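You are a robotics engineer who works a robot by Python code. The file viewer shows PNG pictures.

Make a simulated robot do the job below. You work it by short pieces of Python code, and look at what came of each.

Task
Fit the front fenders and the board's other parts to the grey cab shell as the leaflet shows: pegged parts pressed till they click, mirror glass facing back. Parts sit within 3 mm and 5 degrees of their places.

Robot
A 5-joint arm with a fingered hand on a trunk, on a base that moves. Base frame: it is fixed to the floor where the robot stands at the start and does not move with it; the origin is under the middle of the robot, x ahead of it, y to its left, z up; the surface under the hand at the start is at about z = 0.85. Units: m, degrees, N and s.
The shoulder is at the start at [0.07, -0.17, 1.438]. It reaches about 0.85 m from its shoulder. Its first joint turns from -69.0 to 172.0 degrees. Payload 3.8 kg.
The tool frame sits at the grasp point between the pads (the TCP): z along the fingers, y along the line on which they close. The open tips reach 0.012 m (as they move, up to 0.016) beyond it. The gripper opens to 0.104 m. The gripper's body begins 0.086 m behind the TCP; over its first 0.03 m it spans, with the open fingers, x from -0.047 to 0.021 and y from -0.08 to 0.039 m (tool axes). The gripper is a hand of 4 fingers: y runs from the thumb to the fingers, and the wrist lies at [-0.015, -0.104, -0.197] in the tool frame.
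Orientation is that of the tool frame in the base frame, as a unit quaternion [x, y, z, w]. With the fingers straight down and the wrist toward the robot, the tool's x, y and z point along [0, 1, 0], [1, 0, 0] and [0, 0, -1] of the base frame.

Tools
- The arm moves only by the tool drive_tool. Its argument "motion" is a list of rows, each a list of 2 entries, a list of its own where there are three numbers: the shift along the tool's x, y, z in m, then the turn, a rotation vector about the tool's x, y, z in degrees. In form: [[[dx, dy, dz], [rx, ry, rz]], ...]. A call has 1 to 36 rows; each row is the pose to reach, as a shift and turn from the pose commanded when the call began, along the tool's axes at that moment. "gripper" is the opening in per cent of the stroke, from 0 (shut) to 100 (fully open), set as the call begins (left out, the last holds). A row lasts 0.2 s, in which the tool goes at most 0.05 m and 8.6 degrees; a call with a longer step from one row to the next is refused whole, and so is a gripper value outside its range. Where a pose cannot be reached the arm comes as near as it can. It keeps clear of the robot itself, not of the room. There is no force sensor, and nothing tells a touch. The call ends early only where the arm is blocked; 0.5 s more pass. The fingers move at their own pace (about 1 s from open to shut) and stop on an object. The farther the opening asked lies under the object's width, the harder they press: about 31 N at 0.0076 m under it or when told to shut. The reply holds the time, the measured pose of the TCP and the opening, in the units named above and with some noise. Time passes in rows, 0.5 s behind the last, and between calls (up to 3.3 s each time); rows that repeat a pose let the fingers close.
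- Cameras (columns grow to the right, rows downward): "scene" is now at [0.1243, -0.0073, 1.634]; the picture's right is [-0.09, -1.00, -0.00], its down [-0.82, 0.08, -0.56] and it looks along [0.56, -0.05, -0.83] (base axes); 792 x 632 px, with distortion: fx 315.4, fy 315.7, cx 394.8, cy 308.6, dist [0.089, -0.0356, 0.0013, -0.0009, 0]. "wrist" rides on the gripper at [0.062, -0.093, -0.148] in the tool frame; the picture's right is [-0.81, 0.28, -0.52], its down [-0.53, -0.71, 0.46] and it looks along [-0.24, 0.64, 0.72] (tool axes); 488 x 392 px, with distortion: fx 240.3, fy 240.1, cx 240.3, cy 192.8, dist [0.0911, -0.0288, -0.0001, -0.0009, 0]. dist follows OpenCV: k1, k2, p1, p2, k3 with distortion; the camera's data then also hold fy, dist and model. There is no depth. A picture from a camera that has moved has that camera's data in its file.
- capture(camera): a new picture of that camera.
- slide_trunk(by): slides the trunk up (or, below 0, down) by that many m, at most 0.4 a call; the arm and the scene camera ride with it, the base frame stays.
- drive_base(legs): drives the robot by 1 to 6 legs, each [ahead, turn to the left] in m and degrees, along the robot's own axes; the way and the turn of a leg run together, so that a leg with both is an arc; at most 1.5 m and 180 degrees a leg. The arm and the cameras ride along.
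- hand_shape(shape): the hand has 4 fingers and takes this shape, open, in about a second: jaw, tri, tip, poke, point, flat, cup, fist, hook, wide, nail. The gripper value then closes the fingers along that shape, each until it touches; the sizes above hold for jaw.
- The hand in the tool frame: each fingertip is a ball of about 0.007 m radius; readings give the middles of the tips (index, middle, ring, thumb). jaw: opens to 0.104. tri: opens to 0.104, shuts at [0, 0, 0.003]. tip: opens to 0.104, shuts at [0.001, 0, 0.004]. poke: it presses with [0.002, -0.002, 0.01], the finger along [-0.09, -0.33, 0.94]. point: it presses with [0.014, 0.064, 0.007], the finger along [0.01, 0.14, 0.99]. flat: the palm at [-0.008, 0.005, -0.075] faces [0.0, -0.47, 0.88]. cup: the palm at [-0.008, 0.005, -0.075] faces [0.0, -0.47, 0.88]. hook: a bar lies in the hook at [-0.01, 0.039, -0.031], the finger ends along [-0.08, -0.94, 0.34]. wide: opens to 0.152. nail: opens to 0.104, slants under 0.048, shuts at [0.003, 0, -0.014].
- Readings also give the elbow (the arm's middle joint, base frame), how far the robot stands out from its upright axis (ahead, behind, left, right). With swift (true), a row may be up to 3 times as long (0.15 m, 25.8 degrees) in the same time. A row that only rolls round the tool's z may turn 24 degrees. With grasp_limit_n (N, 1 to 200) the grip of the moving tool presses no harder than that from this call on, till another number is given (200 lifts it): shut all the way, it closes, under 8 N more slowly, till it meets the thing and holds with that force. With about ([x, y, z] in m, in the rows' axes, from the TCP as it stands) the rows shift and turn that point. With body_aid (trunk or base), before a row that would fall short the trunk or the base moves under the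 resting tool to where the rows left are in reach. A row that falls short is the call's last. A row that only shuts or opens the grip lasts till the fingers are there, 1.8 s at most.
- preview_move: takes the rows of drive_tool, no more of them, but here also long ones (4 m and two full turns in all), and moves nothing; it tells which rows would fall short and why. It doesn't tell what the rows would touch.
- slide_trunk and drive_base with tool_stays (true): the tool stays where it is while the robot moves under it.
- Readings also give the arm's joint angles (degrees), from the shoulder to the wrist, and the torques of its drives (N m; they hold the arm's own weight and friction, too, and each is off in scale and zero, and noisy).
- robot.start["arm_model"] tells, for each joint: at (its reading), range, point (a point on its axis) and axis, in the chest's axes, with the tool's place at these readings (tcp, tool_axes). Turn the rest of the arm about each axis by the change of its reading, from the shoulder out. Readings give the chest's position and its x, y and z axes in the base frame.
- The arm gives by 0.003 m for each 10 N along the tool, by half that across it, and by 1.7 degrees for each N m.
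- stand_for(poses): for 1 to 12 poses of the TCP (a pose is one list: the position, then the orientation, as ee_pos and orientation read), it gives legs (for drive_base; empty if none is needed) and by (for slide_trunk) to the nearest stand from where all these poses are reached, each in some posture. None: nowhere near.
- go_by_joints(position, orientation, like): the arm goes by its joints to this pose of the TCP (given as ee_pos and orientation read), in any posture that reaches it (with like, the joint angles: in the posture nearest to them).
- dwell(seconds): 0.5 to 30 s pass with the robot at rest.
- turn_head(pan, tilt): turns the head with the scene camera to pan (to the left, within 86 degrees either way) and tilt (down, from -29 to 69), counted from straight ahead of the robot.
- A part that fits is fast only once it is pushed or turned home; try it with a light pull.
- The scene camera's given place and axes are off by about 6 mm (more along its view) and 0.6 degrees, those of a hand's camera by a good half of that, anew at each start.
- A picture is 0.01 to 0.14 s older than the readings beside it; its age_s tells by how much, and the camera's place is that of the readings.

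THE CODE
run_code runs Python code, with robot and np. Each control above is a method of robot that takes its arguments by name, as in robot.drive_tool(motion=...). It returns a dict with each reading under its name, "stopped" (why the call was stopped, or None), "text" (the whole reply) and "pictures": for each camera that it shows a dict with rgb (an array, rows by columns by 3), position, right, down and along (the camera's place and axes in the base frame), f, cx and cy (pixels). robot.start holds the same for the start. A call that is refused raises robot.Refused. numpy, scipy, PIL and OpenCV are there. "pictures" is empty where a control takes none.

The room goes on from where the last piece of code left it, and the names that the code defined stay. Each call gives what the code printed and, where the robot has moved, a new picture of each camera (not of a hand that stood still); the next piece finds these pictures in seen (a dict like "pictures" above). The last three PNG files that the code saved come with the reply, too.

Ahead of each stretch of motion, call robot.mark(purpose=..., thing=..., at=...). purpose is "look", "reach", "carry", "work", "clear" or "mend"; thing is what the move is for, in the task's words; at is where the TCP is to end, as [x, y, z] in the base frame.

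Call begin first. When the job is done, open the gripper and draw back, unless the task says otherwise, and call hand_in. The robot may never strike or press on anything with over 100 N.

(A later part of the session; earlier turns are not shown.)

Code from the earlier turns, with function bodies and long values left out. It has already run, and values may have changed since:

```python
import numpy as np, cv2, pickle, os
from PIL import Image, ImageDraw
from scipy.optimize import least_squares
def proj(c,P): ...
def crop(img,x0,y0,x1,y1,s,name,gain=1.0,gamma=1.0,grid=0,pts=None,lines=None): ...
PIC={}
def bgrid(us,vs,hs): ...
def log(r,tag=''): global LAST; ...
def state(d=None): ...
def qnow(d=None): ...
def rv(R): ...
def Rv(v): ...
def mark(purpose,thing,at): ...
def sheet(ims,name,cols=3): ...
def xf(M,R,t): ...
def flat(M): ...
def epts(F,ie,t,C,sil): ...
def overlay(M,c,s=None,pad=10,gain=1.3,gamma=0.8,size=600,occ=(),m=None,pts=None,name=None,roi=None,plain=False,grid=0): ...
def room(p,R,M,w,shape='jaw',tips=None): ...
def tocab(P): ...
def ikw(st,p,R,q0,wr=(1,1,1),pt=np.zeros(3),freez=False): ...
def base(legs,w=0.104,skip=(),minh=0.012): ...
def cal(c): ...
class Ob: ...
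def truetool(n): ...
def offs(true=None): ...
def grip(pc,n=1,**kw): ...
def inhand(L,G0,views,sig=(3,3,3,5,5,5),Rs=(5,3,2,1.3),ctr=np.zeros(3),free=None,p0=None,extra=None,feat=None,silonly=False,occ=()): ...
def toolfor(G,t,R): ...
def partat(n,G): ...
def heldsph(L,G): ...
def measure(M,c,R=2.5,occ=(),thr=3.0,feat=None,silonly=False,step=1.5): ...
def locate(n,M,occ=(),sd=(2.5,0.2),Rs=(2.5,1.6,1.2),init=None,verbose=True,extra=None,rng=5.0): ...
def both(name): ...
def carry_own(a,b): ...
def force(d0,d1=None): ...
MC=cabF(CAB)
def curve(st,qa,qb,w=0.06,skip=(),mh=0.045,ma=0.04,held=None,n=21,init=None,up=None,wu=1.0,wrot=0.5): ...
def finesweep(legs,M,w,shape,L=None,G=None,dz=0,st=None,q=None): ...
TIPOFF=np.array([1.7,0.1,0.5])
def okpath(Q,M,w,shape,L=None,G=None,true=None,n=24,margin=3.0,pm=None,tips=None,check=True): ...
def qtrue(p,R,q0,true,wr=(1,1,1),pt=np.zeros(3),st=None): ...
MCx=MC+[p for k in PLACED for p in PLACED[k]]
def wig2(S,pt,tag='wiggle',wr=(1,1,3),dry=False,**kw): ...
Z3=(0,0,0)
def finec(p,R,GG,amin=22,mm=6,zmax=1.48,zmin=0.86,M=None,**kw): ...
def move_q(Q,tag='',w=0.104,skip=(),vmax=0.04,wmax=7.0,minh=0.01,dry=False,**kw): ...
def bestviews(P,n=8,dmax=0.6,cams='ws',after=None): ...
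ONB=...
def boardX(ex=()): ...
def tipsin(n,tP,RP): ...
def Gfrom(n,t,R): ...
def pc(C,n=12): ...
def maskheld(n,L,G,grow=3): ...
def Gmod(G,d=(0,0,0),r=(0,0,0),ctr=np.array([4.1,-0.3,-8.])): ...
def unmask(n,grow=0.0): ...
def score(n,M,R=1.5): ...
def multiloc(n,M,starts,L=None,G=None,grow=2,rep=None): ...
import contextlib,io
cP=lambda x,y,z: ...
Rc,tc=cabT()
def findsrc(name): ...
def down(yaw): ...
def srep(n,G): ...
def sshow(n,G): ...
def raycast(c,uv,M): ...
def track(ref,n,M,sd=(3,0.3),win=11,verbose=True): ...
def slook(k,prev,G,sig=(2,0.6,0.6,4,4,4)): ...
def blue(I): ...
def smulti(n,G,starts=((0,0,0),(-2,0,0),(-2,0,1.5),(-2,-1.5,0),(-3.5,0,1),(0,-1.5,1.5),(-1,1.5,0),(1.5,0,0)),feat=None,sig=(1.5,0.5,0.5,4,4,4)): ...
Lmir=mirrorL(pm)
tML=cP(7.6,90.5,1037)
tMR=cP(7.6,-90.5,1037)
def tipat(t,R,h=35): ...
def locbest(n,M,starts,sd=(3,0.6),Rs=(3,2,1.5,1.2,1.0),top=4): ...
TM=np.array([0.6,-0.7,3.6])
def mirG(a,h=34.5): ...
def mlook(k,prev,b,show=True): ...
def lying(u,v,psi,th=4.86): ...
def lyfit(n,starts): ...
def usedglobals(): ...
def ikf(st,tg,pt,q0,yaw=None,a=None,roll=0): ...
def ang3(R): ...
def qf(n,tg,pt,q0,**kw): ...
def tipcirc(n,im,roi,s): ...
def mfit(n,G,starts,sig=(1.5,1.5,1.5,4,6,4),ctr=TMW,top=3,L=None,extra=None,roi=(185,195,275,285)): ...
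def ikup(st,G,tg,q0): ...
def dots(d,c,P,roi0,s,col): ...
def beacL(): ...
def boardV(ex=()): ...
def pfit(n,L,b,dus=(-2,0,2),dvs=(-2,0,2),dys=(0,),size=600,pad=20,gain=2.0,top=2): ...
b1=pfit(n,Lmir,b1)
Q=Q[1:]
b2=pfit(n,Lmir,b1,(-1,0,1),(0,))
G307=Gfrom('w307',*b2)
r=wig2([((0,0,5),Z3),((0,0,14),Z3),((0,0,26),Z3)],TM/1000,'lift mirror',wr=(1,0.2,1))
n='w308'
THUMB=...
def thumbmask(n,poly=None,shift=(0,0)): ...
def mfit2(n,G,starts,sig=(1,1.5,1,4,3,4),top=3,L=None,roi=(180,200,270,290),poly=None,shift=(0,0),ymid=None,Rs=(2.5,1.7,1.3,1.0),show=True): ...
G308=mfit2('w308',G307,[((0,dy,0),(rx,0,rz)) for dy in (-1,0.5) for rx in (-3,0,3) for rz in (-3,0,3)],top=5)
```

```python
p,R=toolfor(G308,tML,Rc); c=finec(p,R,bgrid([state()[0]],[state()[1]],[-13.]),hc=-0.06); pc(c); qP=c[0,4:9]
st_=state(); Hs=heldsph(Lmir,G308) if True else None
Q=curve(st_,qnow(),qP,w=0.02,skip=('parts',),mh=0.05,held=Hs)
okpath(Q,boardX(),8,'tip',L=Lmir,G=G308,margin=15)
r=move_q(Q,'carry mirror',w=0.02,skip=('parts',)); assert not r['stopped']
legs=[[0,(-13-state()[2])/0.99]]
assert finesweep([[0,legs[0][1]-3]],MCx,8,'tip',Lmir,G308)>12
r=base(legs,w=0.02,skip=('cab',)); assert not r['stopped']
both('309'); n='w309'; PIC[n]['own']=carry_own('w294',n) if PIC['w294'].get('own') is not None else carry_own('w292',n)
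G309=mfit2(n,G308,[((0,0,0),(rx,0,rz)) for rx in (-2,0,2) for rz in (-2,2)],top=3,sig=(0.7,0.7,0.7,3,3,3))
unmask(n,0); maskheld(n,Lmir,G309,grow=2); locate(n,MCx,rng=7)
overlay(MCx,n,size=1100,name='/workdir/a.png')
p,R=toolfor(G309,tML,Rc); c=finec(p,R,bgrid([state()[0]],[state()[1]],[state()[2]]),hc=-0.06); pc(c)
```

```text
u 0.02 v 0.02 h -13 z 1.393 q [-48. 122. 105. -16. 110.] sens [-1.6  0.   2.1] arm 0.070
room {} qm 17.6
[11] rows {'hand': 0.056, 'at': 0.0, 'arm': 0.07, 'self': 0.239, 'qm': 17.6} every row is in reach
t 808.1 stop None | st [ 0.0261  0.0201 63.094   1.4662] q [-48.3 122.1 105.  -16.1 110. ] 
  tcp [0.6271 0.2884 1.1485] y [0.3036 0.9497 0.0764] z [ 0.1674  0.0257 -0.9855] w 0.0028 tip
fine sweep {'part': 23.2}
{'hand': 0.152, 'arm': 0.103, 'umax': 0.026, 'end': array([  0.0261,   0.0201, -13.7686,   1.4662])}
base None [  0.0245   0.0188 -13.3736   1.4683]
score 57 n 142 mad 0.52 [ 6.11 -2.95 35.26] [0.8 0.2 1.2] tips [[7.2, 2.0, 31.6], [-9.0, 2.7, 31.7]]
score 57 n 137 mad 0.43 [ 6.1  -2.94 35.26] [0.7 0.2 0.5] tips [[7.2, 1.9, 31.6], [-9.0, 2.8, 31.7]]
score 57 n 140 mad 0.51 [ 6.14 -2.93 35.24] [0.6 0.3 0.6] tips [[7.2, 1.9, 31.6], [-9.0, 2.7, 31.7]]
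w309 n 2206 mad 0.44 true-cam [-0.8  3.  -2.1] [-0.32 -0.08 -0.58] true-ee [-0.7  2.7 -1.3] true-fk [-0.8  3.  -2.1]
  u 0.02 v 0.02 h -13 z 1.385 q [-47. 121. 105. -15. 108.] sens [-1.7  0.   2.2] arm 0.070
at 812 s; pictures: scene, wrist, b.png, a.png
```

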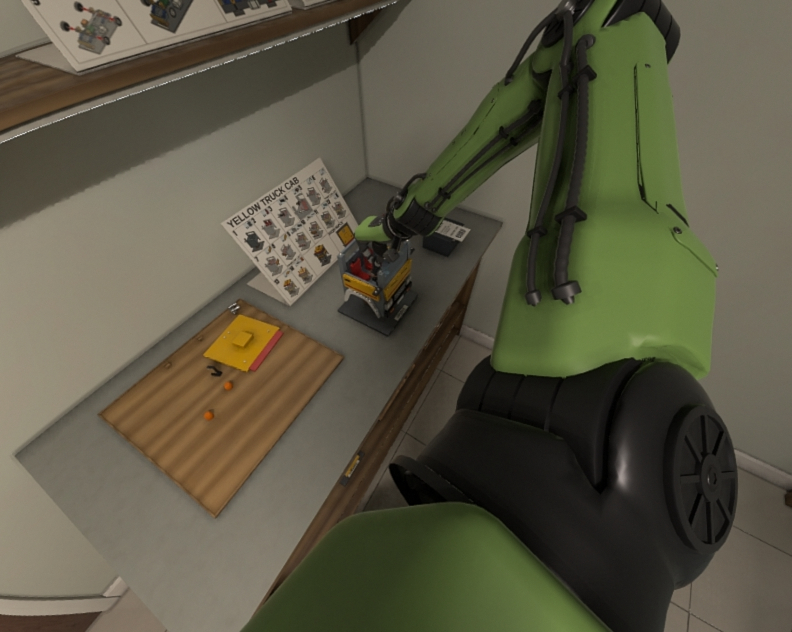

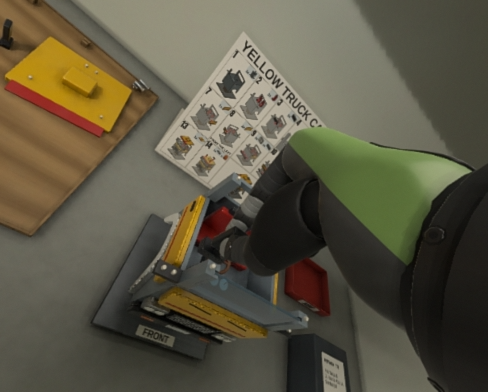

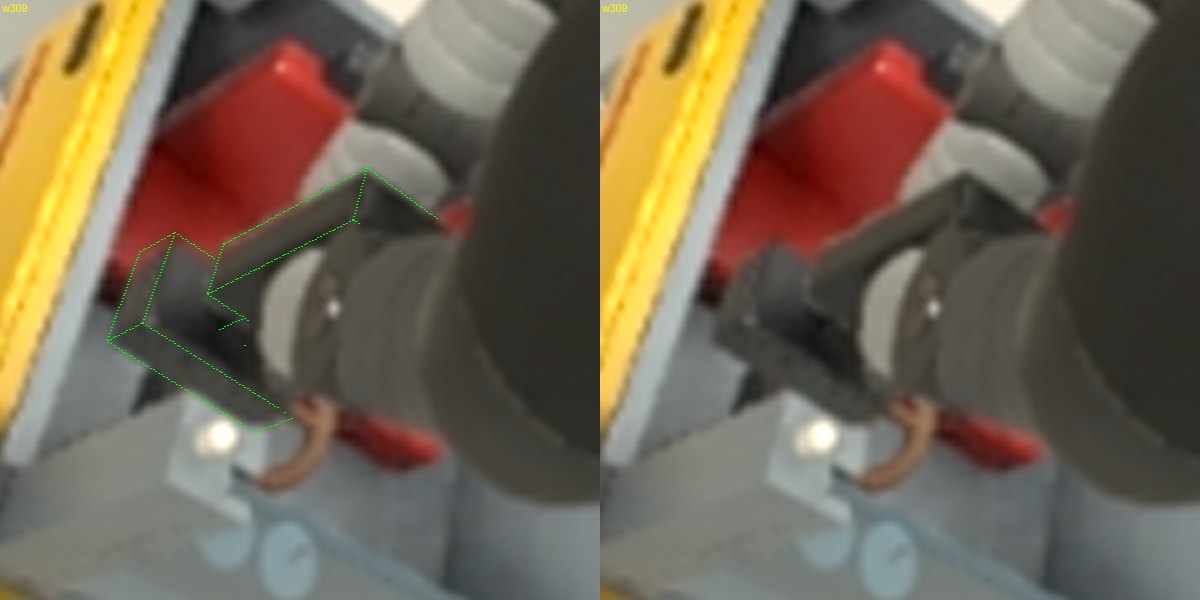

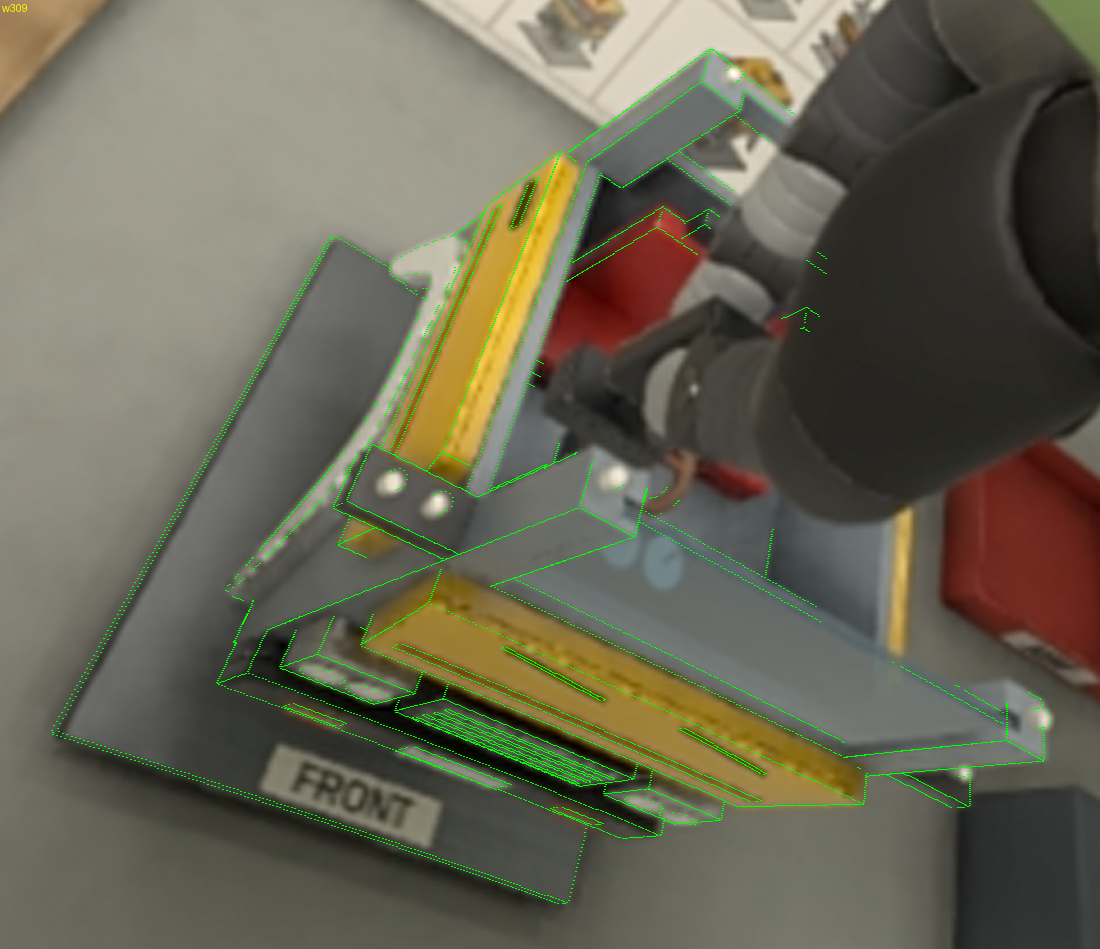

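```python
print(findsrc('onplane')); print(findsrc('pegim'))
def blob(n,P,r=4.0,lo=0.6):
    c=cal(n); uv=proj(c,np.array([P])/1000)[0]; I=c['rgb'].astype(float).mean(2)
    for it in range(3):
        x0,y0=int(uv[0]-r-1),int(uv[1]-r-1); W=I[y0:y0+int(2*r+4),x0:x0+int(2*r+4)]; Y,X=np.mgrid[y0:y0+W.shape[0],x0:x0+W.shape[1]]
        k=np.hypot(X-uv[0],Y-uv[1])<r; w=np.clip(W-(W[k].min()+lo*(W[k].max()-W[k].min())),0,None)*k; uv=np.array([(w*X).sum(),(w*Y).sum()])/w.sum()
    return uv
def pegtop(n,xyz,**k):
    uv=blob(n,cP(*xyz),**k); c=cal(n); P0=np.array(xyz,float)
    f=lambda x:proj(c,cP(x[0],x[1],xyz[2])[None]/1000)[0]-uv
    return least_squares(f,P0[:2]).x
for n in ('w287','w290','w292','w309'):
    print(n,[pegtop(n,(7.6,y,1041.8)).round(2).tolist() for y in (96.6,84.4)],pegtop(n,(8.1,70.1,1089.5)).round(2))
def placeq(n,G,t,R,above=0,wr=(1,1,1)):
    p,Rt=toolfor(G,t+[0,0,above],R); st,q,dp,dR=offs(truetool(n))
    x=ikw(st,p-dp,dR.T@Rt,q,wr,G[0]/1000,freez=True); print('q',x[:5].round(2),'dq',(x[:5]-q).round(2),'trunk %.4f now %.4f'%(x[5]/100,st[3])); return x[:5],x[5]/100
def prep(n,G,t,R):
    t_,R_=partat(n,G); print(n,'part off place',((t_-t)@R).round(2),'rot',rv(R.T@R_).round(2)); return (t_-t)@R,rv(R.T@R_)
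G309=(0.5*(G309[0]+G308[0]),Rv(0.5*rv(G309[1]@G308[1].T))@G308[1])
n='w309'; prep(n,G309,tML,Rc); q_,z_=placeq(n,G309,tML+Rc@np.array([0,0.7,0]),Rc,11)
r=move_q([q_],'aim',w=0.02,skip=('cab','parts'),vmax=0.01); assert not r['stopped']
mark('carry','mirror',toolfor(G309,tML,Rc)[0])
r=log(robot.slide_trunk(by=float(z_-state()[3]+0.028)),'trunk')
both('310'); n='w310'; PIC[n]['own']=carry_own('w309',n); unmask(n,0); multiloc(n,MCx,[(0,0,0),(0,1.2,0),(1.2,0,0),(0,-1.2,0)],Lmir,G309)
G310=mfit2(n,G309,[((0,0,0),(rx,0,rz)) for rx in (-2,0,2) for rz in (-2,2)],top=3,sig=(0.7,0.7,0.7,3,3,3)); prep(n,G310,tML,Rc); prep(n,G309,tML,Rc)
```

```text
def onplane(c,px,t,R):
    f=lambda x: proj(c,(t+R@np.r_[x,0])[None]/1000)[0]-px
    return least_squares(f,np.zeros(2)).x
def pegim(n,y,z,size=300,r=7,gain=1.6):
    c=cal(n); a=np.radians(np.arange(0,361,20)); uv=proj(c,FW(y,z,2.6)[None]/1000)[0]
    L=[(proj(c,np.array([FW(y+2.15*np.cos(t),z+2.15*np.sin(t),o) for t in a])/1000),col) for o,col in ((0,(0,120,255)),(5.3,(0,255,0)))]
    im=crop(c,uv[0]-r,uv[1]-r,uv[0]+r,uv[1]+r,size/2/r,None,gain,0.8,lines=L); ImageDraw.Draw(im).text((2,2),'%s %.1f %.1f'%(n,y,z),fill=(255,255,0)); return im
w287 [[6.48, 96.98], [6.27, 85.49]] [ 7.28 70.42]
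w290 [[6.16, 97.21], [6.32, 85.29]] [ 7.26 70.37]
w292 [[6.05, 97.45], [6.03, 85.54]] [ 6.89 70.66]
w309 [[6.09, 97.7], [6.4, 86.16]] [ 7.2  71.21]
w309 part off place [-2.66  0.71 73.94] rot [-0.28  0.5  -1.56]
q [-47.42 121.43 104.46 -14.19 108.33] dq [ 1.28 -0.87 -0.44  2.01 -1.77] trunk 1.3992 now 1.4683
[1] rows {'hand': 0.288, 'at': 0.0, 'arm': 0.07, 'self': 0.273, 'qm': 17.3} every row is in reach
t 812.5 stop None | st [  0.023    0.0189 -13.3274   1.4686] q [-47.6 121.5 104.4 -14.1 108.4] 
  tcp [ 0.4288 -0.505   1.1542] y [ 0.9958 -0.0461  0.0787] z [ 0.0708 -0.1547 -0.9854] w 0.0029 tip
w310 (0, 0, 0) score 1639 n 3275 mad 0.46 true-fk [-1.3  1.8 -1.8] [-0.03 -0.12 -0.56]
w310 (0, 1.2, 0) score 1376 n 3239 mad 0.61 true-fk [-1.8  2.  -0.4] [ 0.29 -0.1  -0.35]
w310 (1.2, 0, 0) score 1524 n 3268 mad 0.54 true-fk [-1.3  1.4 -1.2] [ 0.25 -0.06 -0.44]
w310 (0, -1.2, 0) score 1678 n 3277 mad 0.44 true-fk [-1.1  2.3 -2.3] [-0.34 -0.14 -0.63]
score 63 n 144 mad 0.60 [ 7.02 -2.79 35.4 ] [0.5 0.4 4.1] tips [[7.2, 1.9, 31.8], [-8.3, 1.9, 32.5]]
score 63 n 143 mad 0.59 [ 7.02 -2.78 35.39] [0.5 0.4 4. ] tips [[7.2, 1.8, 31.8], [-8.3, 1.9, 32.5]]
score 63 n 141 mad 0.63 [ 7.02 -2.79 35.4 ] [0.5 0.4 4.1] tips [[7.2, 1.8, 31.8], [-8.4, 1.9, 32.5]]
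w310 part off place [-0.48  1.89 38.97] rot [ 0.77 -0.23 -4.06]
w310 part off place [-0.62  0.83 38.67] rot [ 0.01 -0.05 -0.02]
at 814 s; pictures: scene, wrist, b.png
```

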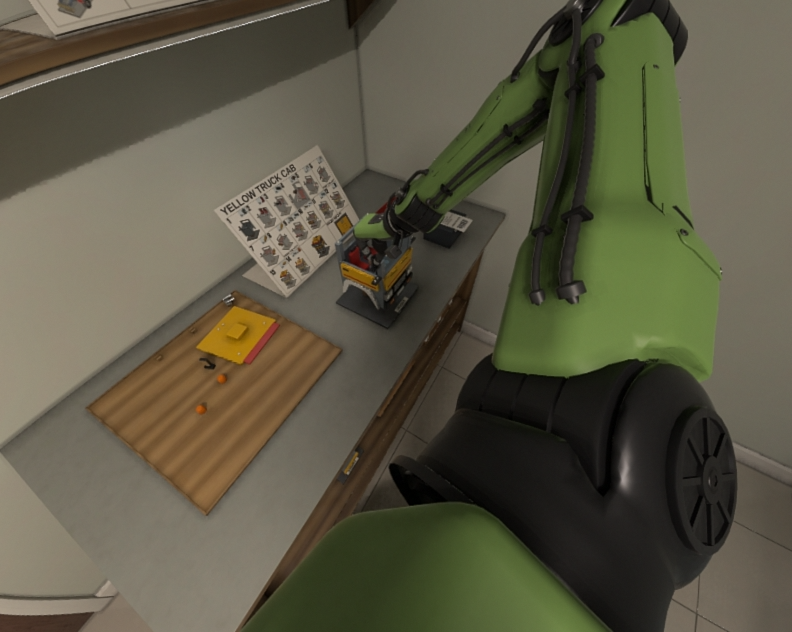

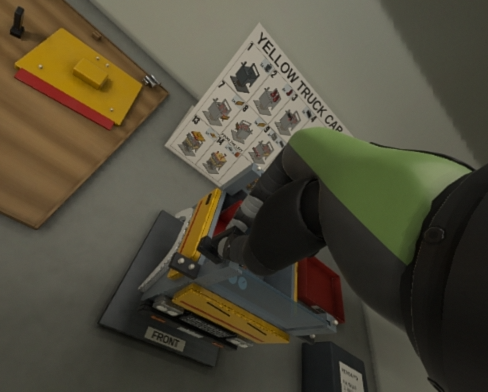

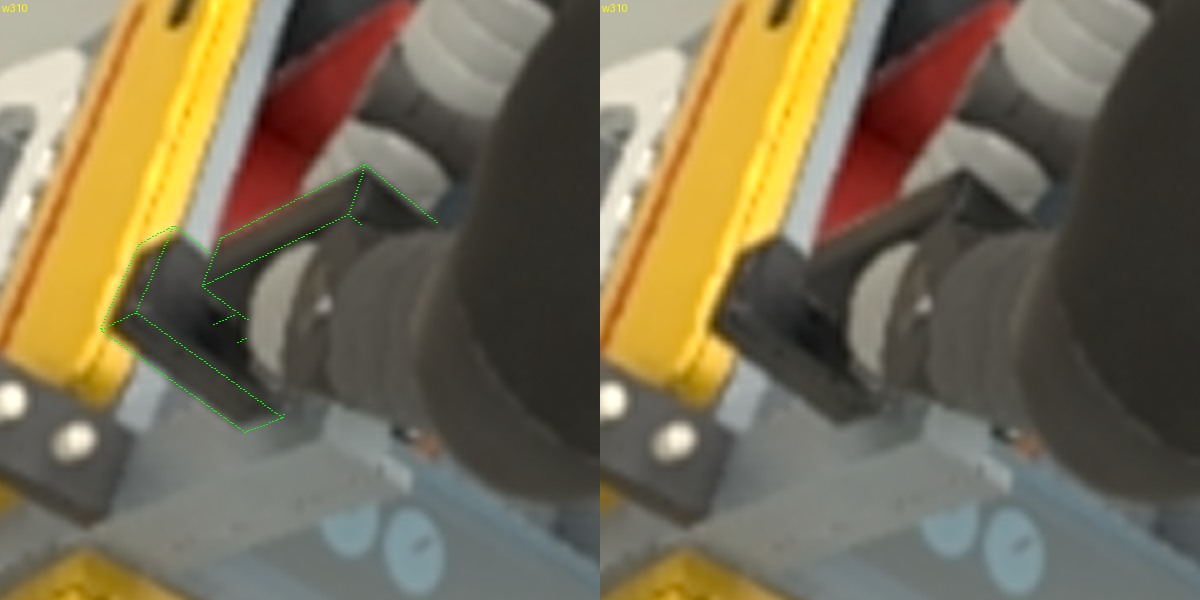

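```python
def vpeg(n,P0,h=4.8,size=330,r=8,gain=1.2,rad=2.15,R_=None,extra=()):
    c=cal(n); a=np.radians(np.arange(0,361,20)); R_=Rc if R_ is None else R_; uv=proj(c,(P0+[0,0,h/2])[None]/1000)[0]
    L=[(proj(c,(P0+np.c_[rad*np.cos(a),rad*np.sin(a),np.full(len(a),o)])/1000),col) for o,col in ((0,(0,120,255)),(h,(0,255,0)))]
    im=crop(c,uv[0]-r,uv[1]-r,uv[0]+r,uv[1]+r,size/2/r,None,gain,0.9,lines=L+list(extra)); ImageDraw.Draw(im).text((2,2),n,fill=(255,255,0)); return im
ims=[]
for n in ('w310','w292','w290'):
    ims+=[vpeg(n,cP(7.6,y,1037)) for y in (96.6,84.4)]
    if n!='w310': ims.append(vpeg(n,cP(8.1,70.1,1084.7),r=9))
    else: ims.append(overlay(MCx,n,size=330,roi=(165,248,205,288),gain=1.6))
L_=bestviews(cP(7.6,90,1040),60); print(L_[:25])
used=[]
for e in L_:
    if e[4] and all(abs((e[2]-u+180)%360-180)>30 for u in used+[160]) and len(used)<3: used.append(e[2]); ims+=[vpeg(e[1],cP(7.6,y,1037)) for y in (96.6,84.4)]+[vpeg(e[1],cP(8.1,70.1,1084.7),r=9)]; print(e)
sheet(ims,'/workdir/a.png',6)
print([(flat([m])[0].shape, tocab(flat([m])[0]).min(0).round(1),tocab(flat([m])[0]).max(0).round(1)) for m in MC[:16]])
```

```text
[(np.float64(0.43), 'w151', 86, 8, True), (np.float64(0.43), 'w152', 86, 8, True), (np.float64(0.43), 'w153', 86, 8, True), (np.float64(0.44), 'w150', 85, 9, True), (np.float64(0.5), 'w149', 83, 10, True), (np.float64(0.53), 'w154', 86, 10, True), (np.float64(0.54), 'w195', 82, 25, True), (np.float64(0.55), 'w193', 82, 24, True), (np.float64(0.55), 'w194', 83, 25, True), (np.float64(0.55), 'w196', 81, 26, True), (np.float64(0.57), 'w181', 83, 21, True), (np.float64(0.57), 'w182', 83, 21, True), (np.float64(0.57), 'w183', 83, 21, True), (np.float64(0.57), 'w184', 83, 20, True), (np.float64(0.58), 'w192', 82, 26, True), (np.float64(0.58), 'w201',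 78, 27, True), (np.float64(0.58), 'w202', 77, 28, True), (np.float64(0.58), 'w203', 77, 28, True), (np.float64(0.58), 'w205', 99, 24, True), (np.float64(0.58), 'w213', 157, -8, True), (np.float64(0.59), 'w180', 82, 21, True), (np.float64(0.59), 'w191', 82, 27, True), (np.float64(0.59), 'w204', 97, 24, True), (np.float64(0.59), 'w212', 158, -8, True), (np.float64(0.59), 'w214', 158, -8, True)]
(np.float64(0.43), 'w151', 86, 8, True)
(np.float64(0.6), 'w18', -108, 18, True)
(np.float64(0.71), 'w251', -145, 17, True)
[((96, 3), array([ -0. ,  69.3, 908.6]), array([ 140. ,   75.1, 1028.7])), ((12, 3), array([  -0. ,   60.5, 1027.7]), array([  14. ,   75. , 1084.6])), ((12, 3), array([ 126. ,   60.4, 1027.7]), array([ 140. ,   75.1, 1084.6])), ((12, 3), array([   0.1,   75. , 1030.6]), array([  13.6,  104. , 1036.9])), ((12, 3), array([   0. ,   60.5, 1027.7]), array([   2.9,   60.5, 1084.6])), ((12, 3), array([   7.2,   60.5, 1027.7]), array([  14. ,   60.5, 1084.6])), ((96, 3), array([  0.1, -74.8, 908.6]), array([ 140.1,  -69.1, 1028.7])), ((12, 3), array([   0.1,  -74.8, 1027.7]), array([  14.1,  -60.3, 1084.6])), ((12, 3), array([ 126.1,  -74.7, 1027.7]), array([ 140. ,  -60. , 1084.6])), ((12, 3), array([   0.3, -103.8, 1030.6]), array([  13.7,  -74.8, 1036.9])), ((12, 3), array([   0.1,  -60.3, 1027.7]), array([   3. ,  -60.3, 1084.6])), ((12, 3), array([   7.3,  -60.3, 1027.7]), array([  14.1,  -60.3, 1084.6])), ((12, 3), array([  0. , -74.8, 908.8]), array([   9.9,   75. , 1028.5])), ((12, 3), array([133.9, -74.7, 969.2]), array([ 140. ,   75. , 1042.6])), ((12, 3), array([ 134.2,  -74.2, 1074.7]), array([ 140. ,   74.6, 1084.6])), ((12, 3), array([ 10. , -69. , 969.2]), array([133.9,  69.3, 972.3]))]
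at 814 s; pictures: a.png
```

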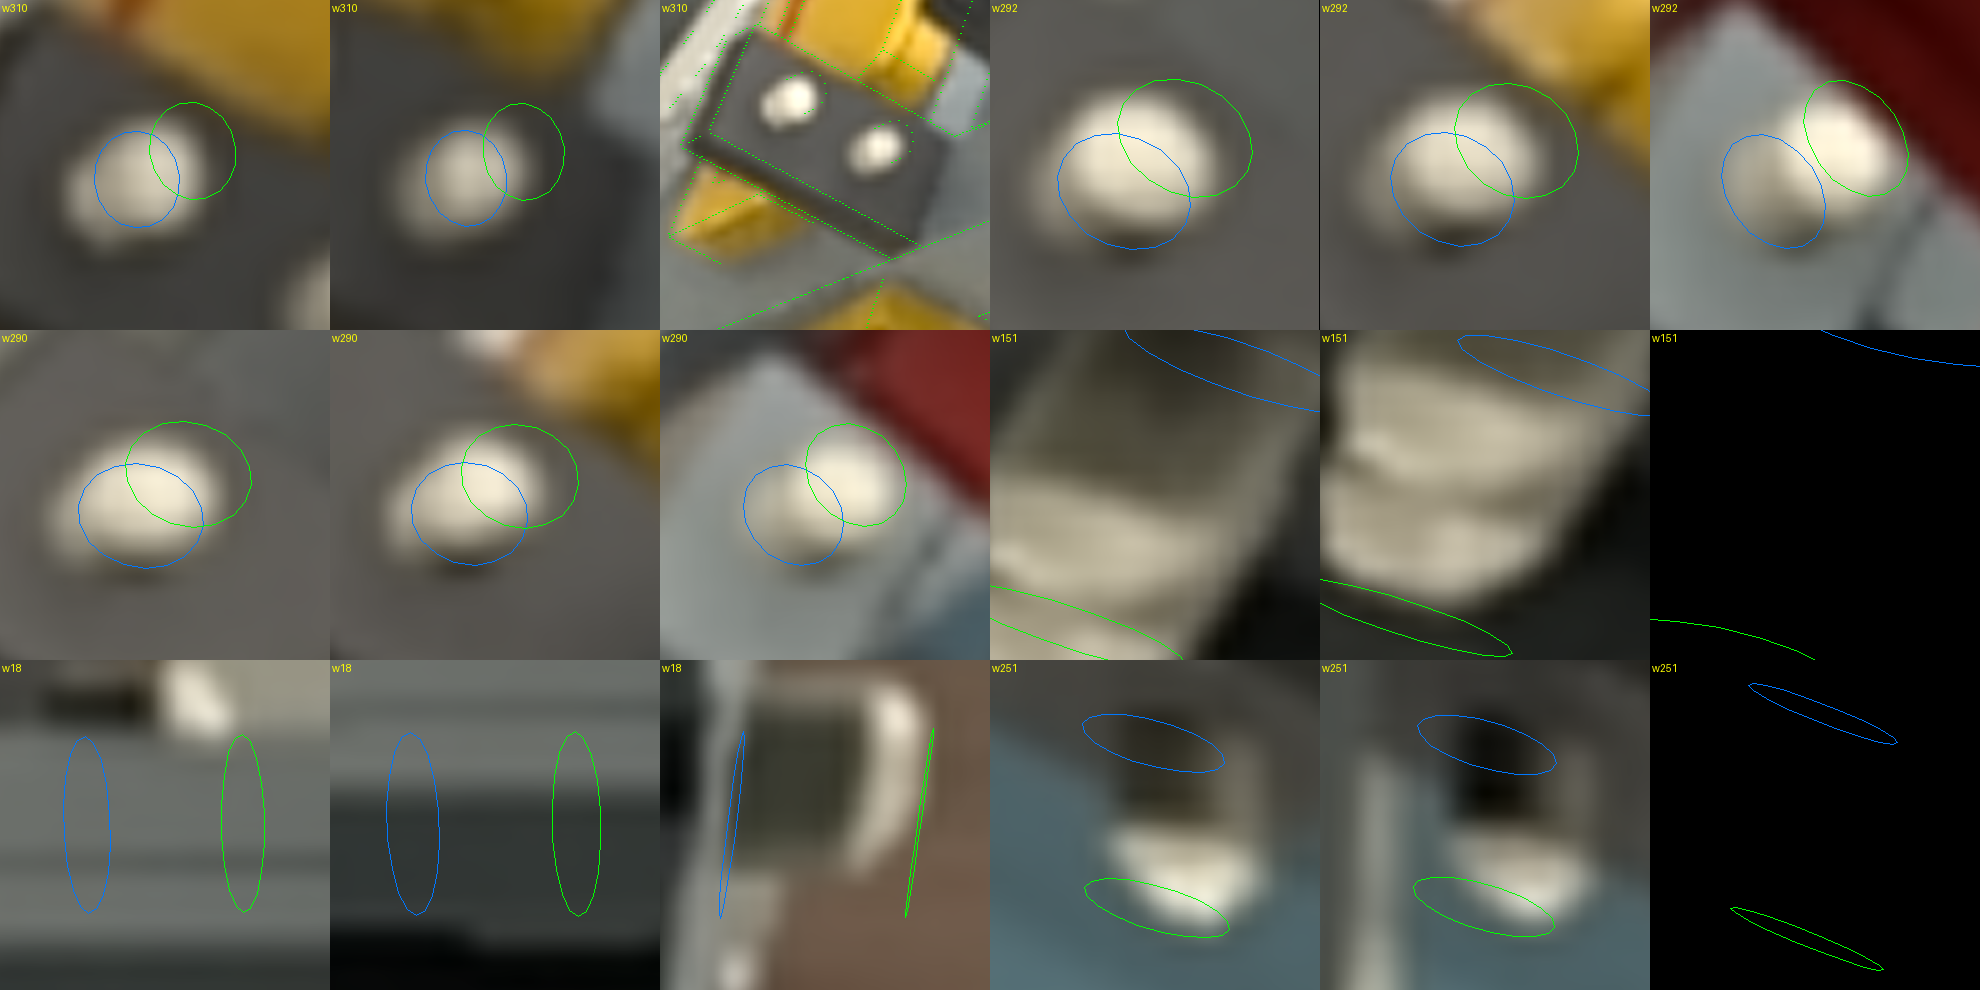

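```python
tML=cP(6.9,91.0,1037); tMR=cP(6.9,-91.0,1037)
ST3=[((dx,0,dz),(rx,ry,rz)) for dx,dz in ((0,0),(0.8,1.2)) for rx in (-2,2) for ry in (-3,3) for rz in (0,4,8)]
for n,sh in (('w309',(0,-1)),('w310',(-1.7,-1.7))):
    G_=mfit2(n,G308,ST3,top=4,sig=(1.5,1.0,1.0,4,4,4),shift=sh); prep(n,G_,tML,Rc); print(PIC[n]['read']['fingertips'][0],PIC[n]['read']['fingertips'][3])
G310=G_
ims=[crop(cal(k),190,215,250,275,10,None,1.8,0.8) for k in ('w308','w309','w310')]; sheet(ims,'/workdir/a.png',3)
```

```text
score 57 n 115 mad 0.31 [ 5.86 -4.66 35.19] [ 3.2 -0.2 -0.9] tips [[7.5, 1.7, 32.1], [-8.7, 2.9, 31.4]]
score 56 n 139 mad 0.54 [ 6.11 -2.96 35.19] [0.7 0.1 1.3] tips [[7.3, 1.9, 31.6], [-9.0, 2.6, 31.7]]
score 56 n 132 mad 0.44 [ 6.22 -3.06 34.95] [0.6 0.2 1.1] tips [[7.4, 1.8, 31.3], [-8.8, 2.5, 31.5]]
score 56 n 138 mad 0.49 [ 6.23 -3.06 34.96] [0.6 0.2 1.4] tips [[7.4, 1.8, 31.3], [-8.8, 2.5, 31.5]]
w309 part off place [-3.75  0.3  74.48] rot [-0.44  3.51 -0.53]
[0.0017, 0.0068, 0.0039] [0.0016, -0.0094, 0.0024]
score 65 n 121 mad 0.25 [ 8.77 -2.64 35.28] [0.8 3.3 4. ] tips [[7.1, 1.5, 32.0], [-8.4, 1.8, 32.6]]
score 64 n 121 mad 0.27 [ 8.76 -2.62 35.31] [0.7 3.3 3.7] tips [[7.0, 1.4, 32.0], [-8.5, 1.8, 32.6]]
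score 64 n 122 mad 0.30 [ 8.77 -2.64 35.25] [0.7 3.2 4. ] tips [[7.1, 1.5, 31.9], [-8.4, 1.7, 32.6]]
score 64 n 122 mad 0.31 [ 8.77 -2.63 35.28] [0.7 3.2 3.7] tips [[7.1, 1.4, 32.0], [-8.4, 1.8, 32.6]]
w310 part off place [ 0.47  3.12 38.82] rot [ 3.42 -0.36 -3.19]
[0.0017, 0.0068, 0.0039] [0.0018, -0.0086, 0.002]
at 814 s; pictures: b.png, a.png
```

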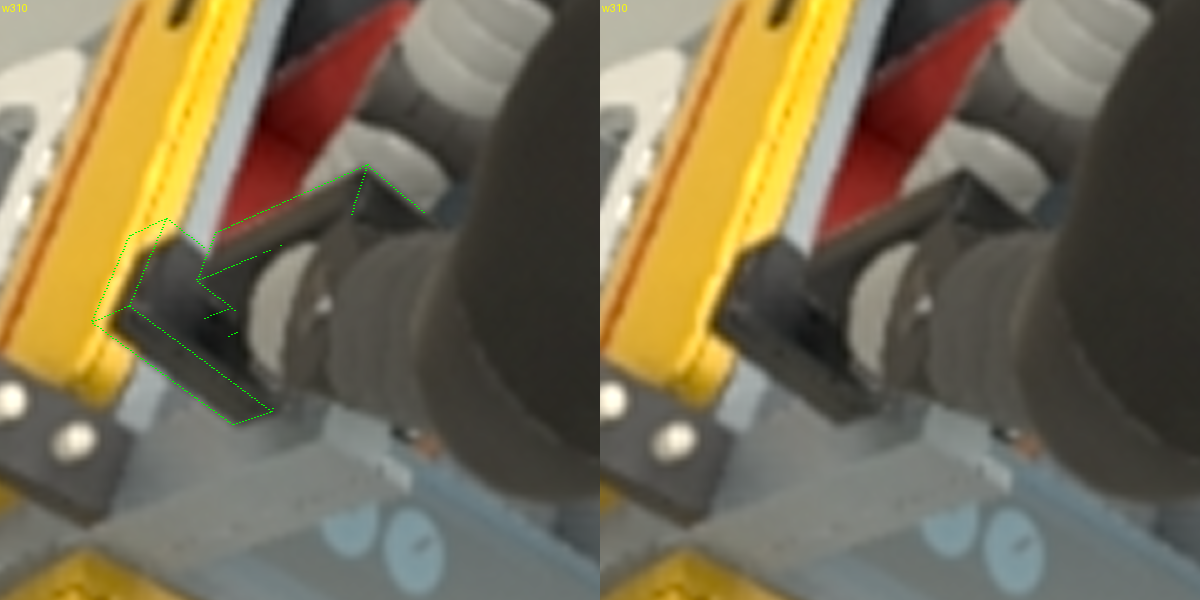

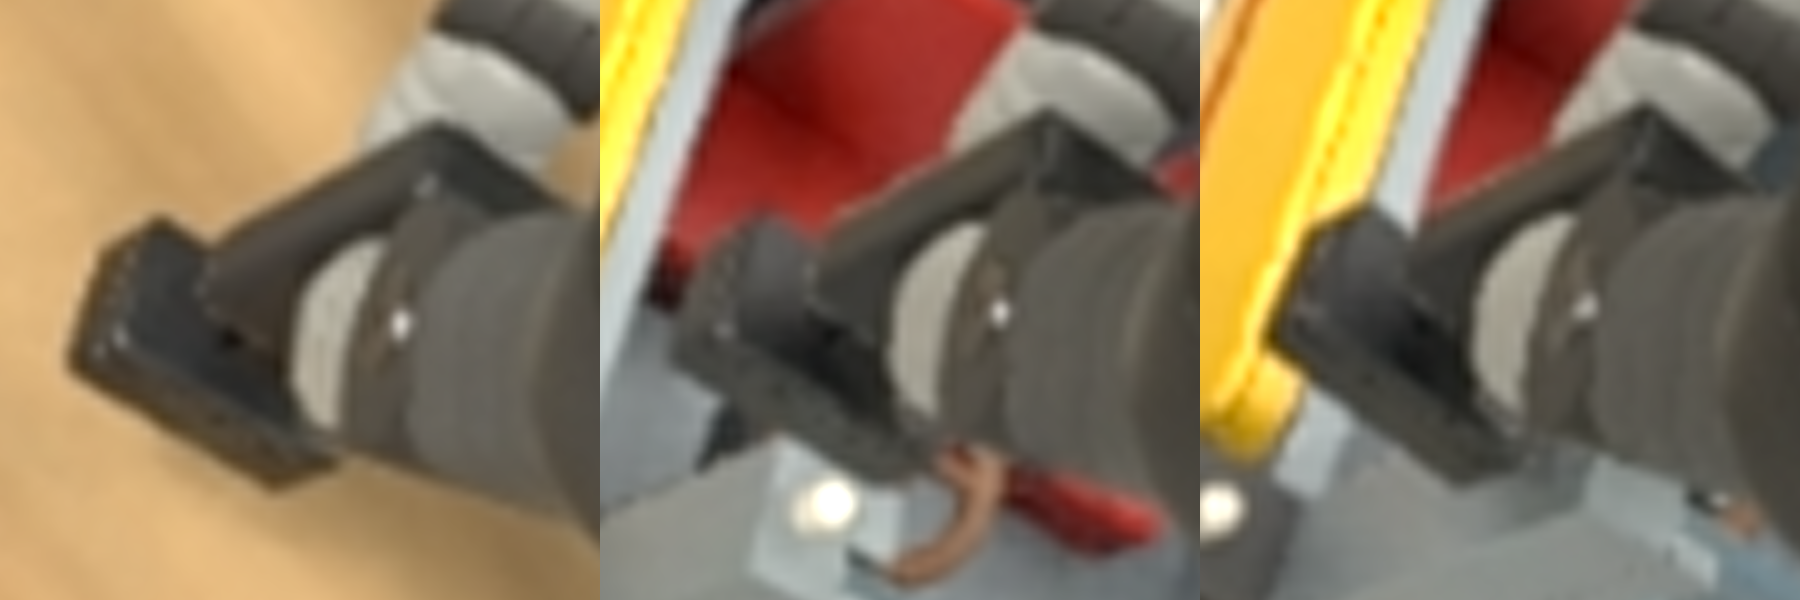

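```python
print(findsrc('blue'))
def dark(rgb):
    I=rgb.astype(np.float32).max(2); return np.minimum(I,dark.t)[...,None]*np.ones(3,np.float32)*1.5
dark.t=85
def mfit2(n,G,starts,sig=(1,1.0,1,4,3,4),top=3,L=None,roi=(180,200,270,290),poly=None,shift=(0,0),Rs=(2.5,1.7,1.3,1.0),show=True,feat=None,ymid=True):
    L=Lmir if L is None else L; thumbmask(n,poly,shift); res_=[]; ft=np.array(PIC[n]['read']['fingertips'])[[0,3]]*1000+TIPOFF; mid=ft.mean(0)
    ex=(lambda G_: np.array([((mid-G_[0])@G_[1][:,0]+0.4)/0.5])) if ymid else None
    for d,r_ in starts:
        G_=Gmod(G,d,r_,ctr=TM)
        with contextlib.redirect_stdout(io.StringIO()): G3=inhand(L,G_,[n],sig=sig,Rs=Rs,ctr=TM,extra=ex,feat=feat)
        M=xf(L,*partat(n,G3)[::-1]); cc=cal(n); m=measure(M,cc,1.5,(),3.0,feat,False,1.0); e=((proj(cc,epts(flat(M),m['ie'],m['t'],cc['position']*1000,m['sil'])/1000)-m['pt'])*m['n']).sum(1)
        res_.append(((float(np.sum(m['w']**2*np.exp(-e*e/(2*0.35**2)))),len(e),1.48*np.median(np.abs(e))),G3))
    res_.sort(key=lambda x:-x[0][0])
    for s,G3 in res_[:top]: print('score %.0f n %d mad %.2f'%s,G3[0].round(2),rv(G3[1]@G[1].T).round(1),'tips',tipsin(n,*partat(n,G3))[1])
    G3=res_[0][1]; t,R=partat(n,G3)
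    if show: sheet([overlay(xf(L,R,t),n,size=600,gain=1.6,roi=roi),overlay(xf(L,R,t),n,size=600,gain=1.6,roi=roi,plain=True)],'/workdir/b.png',2)
    return G3
ST4=[((0,0,0),(rx,ry,rz)) for rx in (-1.5,1.5) for ry in (-2,2) for rz in (0,4)]
try:
    G_=mfit2('w308',G308,ST4[:4],feat=dark,show=False,top=2)
    G310=mfit2('w310',G308,ST4,feat=dark,shift=(-1.7,-1.7),show=False); prep('w310',G310,tML,Rc)
except Exception as e: print('ERR',e); raise
r=log(robot.slide_trunk(by=-0.0295),'trunk'); d_free=LAST
both('311'); n='w311'; PIC[n]['own']=carry_own('w310',n); unmask(n,0); multiloc(n,MCx,[(0,0,0),(0,1.2,0),(1.2,0,0),(0,-1.2,0)],Lmir,G310)
G311=mfit2(n,G310,[((0,0,0),(rx,ry,rz)) for rx in (-1.5,1.5) for ry in (-2,2) for rz in (-2,2)],feat=dark,shift=(-1.7,-1.7)); prep(n,G311,tML,Rc); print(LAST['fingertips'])
```

```text
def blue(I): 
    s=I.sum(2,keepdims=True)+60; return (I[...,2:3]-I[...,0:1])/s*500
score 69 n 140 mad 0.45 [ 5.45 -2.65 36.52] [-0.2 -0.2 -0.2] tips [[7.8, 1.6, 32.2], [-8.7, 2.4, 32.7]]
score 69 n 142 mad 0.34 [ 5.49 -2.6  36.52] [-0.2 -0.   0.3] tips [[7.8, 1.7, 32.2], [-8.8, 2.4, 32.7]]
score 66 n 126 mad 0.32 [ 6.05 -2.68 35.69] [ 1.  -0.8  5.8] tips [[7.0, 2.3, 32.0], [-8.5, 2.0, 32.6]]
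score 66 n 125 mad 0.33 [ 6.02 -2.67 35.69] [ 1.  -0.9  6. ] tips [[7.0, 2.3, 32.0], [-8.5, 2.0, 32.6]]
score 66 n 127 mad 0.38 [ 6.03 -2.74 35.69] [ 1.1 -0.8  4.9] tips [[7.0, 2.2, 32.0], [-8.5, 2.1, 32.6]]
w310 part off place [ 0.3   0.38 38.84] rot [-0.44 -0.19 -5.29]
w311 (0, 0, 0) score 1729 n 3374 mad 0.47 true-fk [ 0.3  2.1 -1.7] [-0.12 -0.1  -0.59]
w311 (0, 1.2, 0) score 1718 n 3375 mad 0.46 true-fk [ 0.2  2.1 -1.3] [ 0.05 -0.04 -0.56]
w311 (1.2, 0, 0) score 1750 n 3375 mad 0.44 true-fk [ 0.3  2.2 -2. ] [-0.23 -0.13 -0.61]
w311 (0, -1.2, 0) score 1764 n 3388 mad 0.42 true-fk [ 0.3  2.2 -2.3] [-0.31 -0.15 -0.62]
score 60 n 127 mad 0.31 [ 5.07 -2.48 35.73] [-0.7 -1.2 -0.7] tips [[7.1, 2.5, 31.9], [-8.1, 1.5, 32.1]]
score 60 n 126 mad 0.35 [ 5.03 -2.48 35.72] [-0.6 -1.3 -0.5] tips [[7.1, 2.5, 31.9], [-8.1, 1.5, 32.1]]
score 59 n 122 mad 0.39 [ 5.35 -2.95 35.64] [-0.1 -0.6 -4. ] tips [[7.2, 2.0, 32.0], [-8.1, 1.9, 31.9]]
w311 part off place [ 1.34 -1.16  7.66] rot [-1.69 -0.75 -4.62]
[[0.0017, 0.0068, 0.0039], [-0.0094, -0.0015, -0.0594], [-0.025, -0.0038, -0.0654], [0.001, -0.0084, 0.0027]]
at 814 s; pictures: scene, wrist, b.png
```

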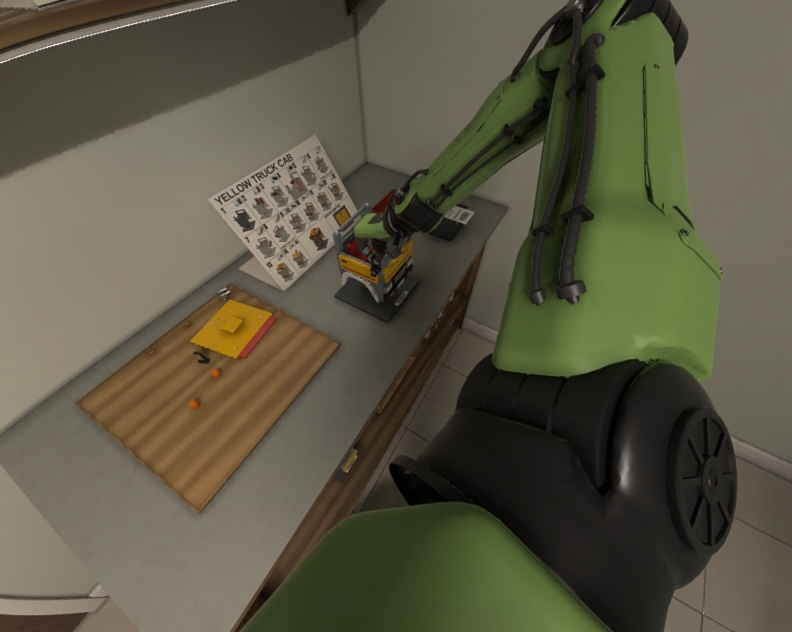

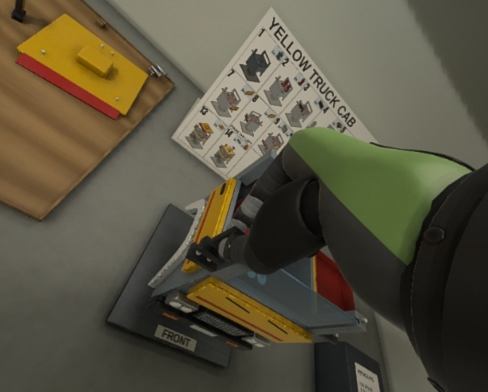

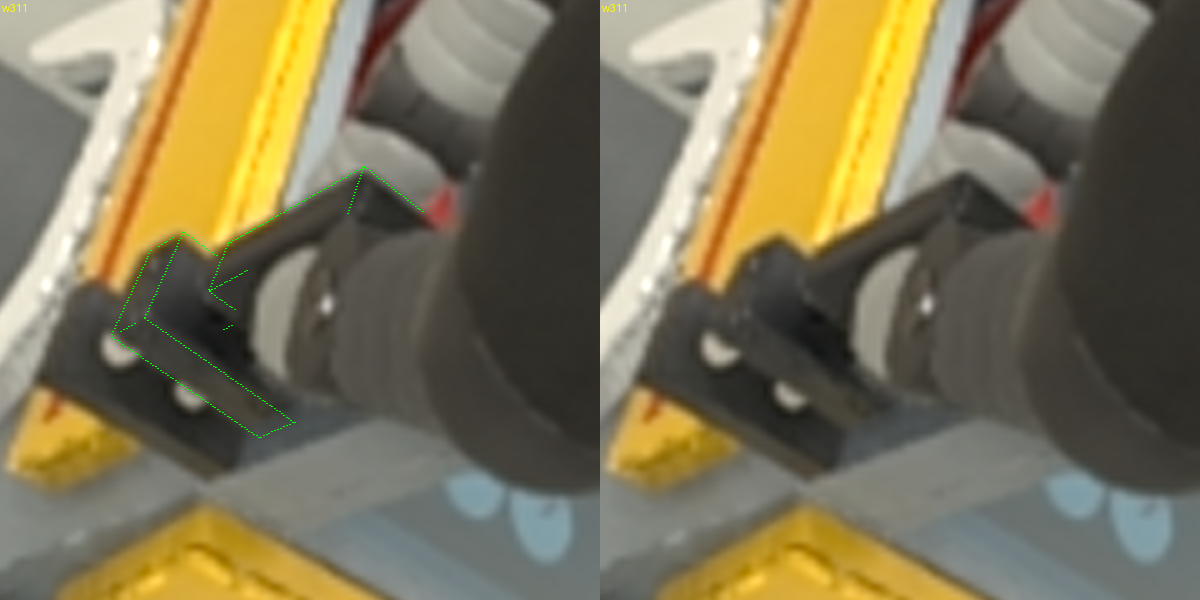

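```python
def Gmean(A,B,w=0.5): return ((1-w)*A[0]+w*B[0],Rv(w*rv(B[1]@A[1].T))@A[1])
Gc_=Gmean(G310,G311); n='w311'; prep(n,Gc_,tML,Rc)
placeq(n,Gc_,tML,Rc,0)
def placeq5(n,G,t,R,above=0,wr=(1,1,1)):
    p,Rt=toolfor(G,t+[0,0,above],R); q=qtrue(p,Rt,qnow(),truetool(n),wr=wr,pt=G[0]/1000); print('q',q.round(2),'dq',(q-qnow()).round(2),'left (part axes)',(G[1].T@qtrue.err).round(2)); return q
for ab in (7,0): placeq5(n,Gc_,tML,Rc,ab)
p,R=truetool(n); print(room(p*1000-[0,0,12],R,MCx,3,'tip'))
```

```text
w311 part off place [ 1.27 -0.67  7.6 ] rot [-1.05 -0.48 -4.95]
q [-46.01 119.84 102.36  -7.45 103.77] dq [ 1.49 -1.66 -2.14  6.75 -4.63] trunk 1.3838 now 1.3962
q [-47.81 122.19 102.03  -8.4  106.04] dq [-0.31  0.69 -2.47  5.8  -2.36] left (part axes) [-0.59  1.46 -0.75]
q [-49.96 124.81 101.51  -9.37 108.6 ] dq [-2.46  3.31 -2.99  4.83  0.2 ] left (part axes) [-1.26  3.08 -1.59]
{'index': 9.8, 'middle': 9.1, 'ring': 7.8, 'thumb': 9.1, 'palm': 55.5, 'wrist': 97.2, 'cam': 148.1}
at 814 s; pictures: none, as the robot has not moved
```

```python
q_,z_=placeq('w311',Gc_,tML,Rc,0)
r=move_q([q_],'aim',w=0.02,skip=('cab','parts'),vmax=0.004,wmax=2.5); assert not r['stopped']
r=log(robot.slide_trunk(by=-0.0055),'trunk'); d_free=LAST
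def mlook2(k,prev,G,t,shift=(-1.2,-1.7),rs=(-2,2)):
    both(k); n='w'+k; PIC[n]['own']=carry_own(prev,n); unmask(n,0); maskheld(n,Lmir,G,grow=2)
    with contextlib.redirect_stdout(io.StringIO()) as o: multiloc(n,MCx,[(0,0,0),(0,1.2,0),(1.2,0,0),(0,-1.2,0),(-1.2,0,0),(0,0,-1)],Lmir,G)
    print(sorted(o.getvalue().strip().split('\n'),key=lambda l:-float(l.split('score')[1].split()[0]))[0])
    G2=mfit2(n,G,[((0,0,0),(rx,ry,rz)) for rx in (-1.5,1.5) for ry in (-2,2) for rz in rs],feat=dark,shift=shift,top=2,sig=(0.7,0.7,0.7,2,2,3)); prep(n,G2,t,Rc); print('with the old grip:',end=' '); prep(n,G,t,Rc); print(LAST['fingertips'][0],LAST['fingertips'][3],'force',force(d_free))
    tt,RR=partat(n,G2); roi=(180,205,260,285)
    sheet([overlay(xf(Lmir,RR,tt),n,size=560,gain=2.2,roi=roi),overlay(xf(Lmir,Rc,t)+[MC[3],MC[9]],n,size=560,gain=2.2,roi=roi),overlay(xf(Lmir,RR,tt),n,size=560,gain=2.6,roi=roi,plain=True)],'/workdir/b.png',3)
    return n,G2
n,G312=mlook2('312','w311',Gc_,tML)
```

```text
q [-46.01 119.84 102.36  -7.45 103.77] dq [ 1.49 -1.66 -2.14  6.75 -4.63] trunk 1.3838 now 1.3962
[4] rows {'hand': 0.222, 'at': 0.0, 'arm': 0.07, 'self': 0.274, 'qm': 18.5} every row is in reach
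t 816.3 stop None | st [  0.0241   0.0186 -13.3331   1.3975] q [-45.9 119.6 102.3  -7.5 103.4] 
  tcp [ 0.4272 -0.5053  1.0896] y [0.9965 0.0386 0.074 ] z [ 0.0785 -0.1332 -0.988 ] w 0.0019 tip
w312 (-1.2, 0, 0) score 1758 n 3402 mad 0.41 true-fk [ 0.3  1.9 -2.6] [-0.32 -0.02 -0.71]
score 60 n 119 mad 0.38 [ 5.45 -2.93 35.65] [ 0.1  0.3 -3.8] tips [[7.2, 2.1, 32.0], [-8.0, 2.0, 32.0]]
score 60 n 118 mad 0.38 [ 5.44 -2.95 35.68] [ 0.2  0.3 -3.7] tips [[7.2, 2.1, 32.0], [-8.1, 2.0, 32.0]]
w312 part off place [-0.95 -1.4   7.85] rot [-0.1   0.57  3.79]
with the old grip: w312 part off place [-0.59 -1.28  7.8 ] rot [-0.11 -0.02  0.02]
[0.0017, 0.0068, 0.0039] [0.001, -0.0084, 0.0027] force [0. 0. 0.]
at 817 s; pictures: scene, wrist, b.png
```

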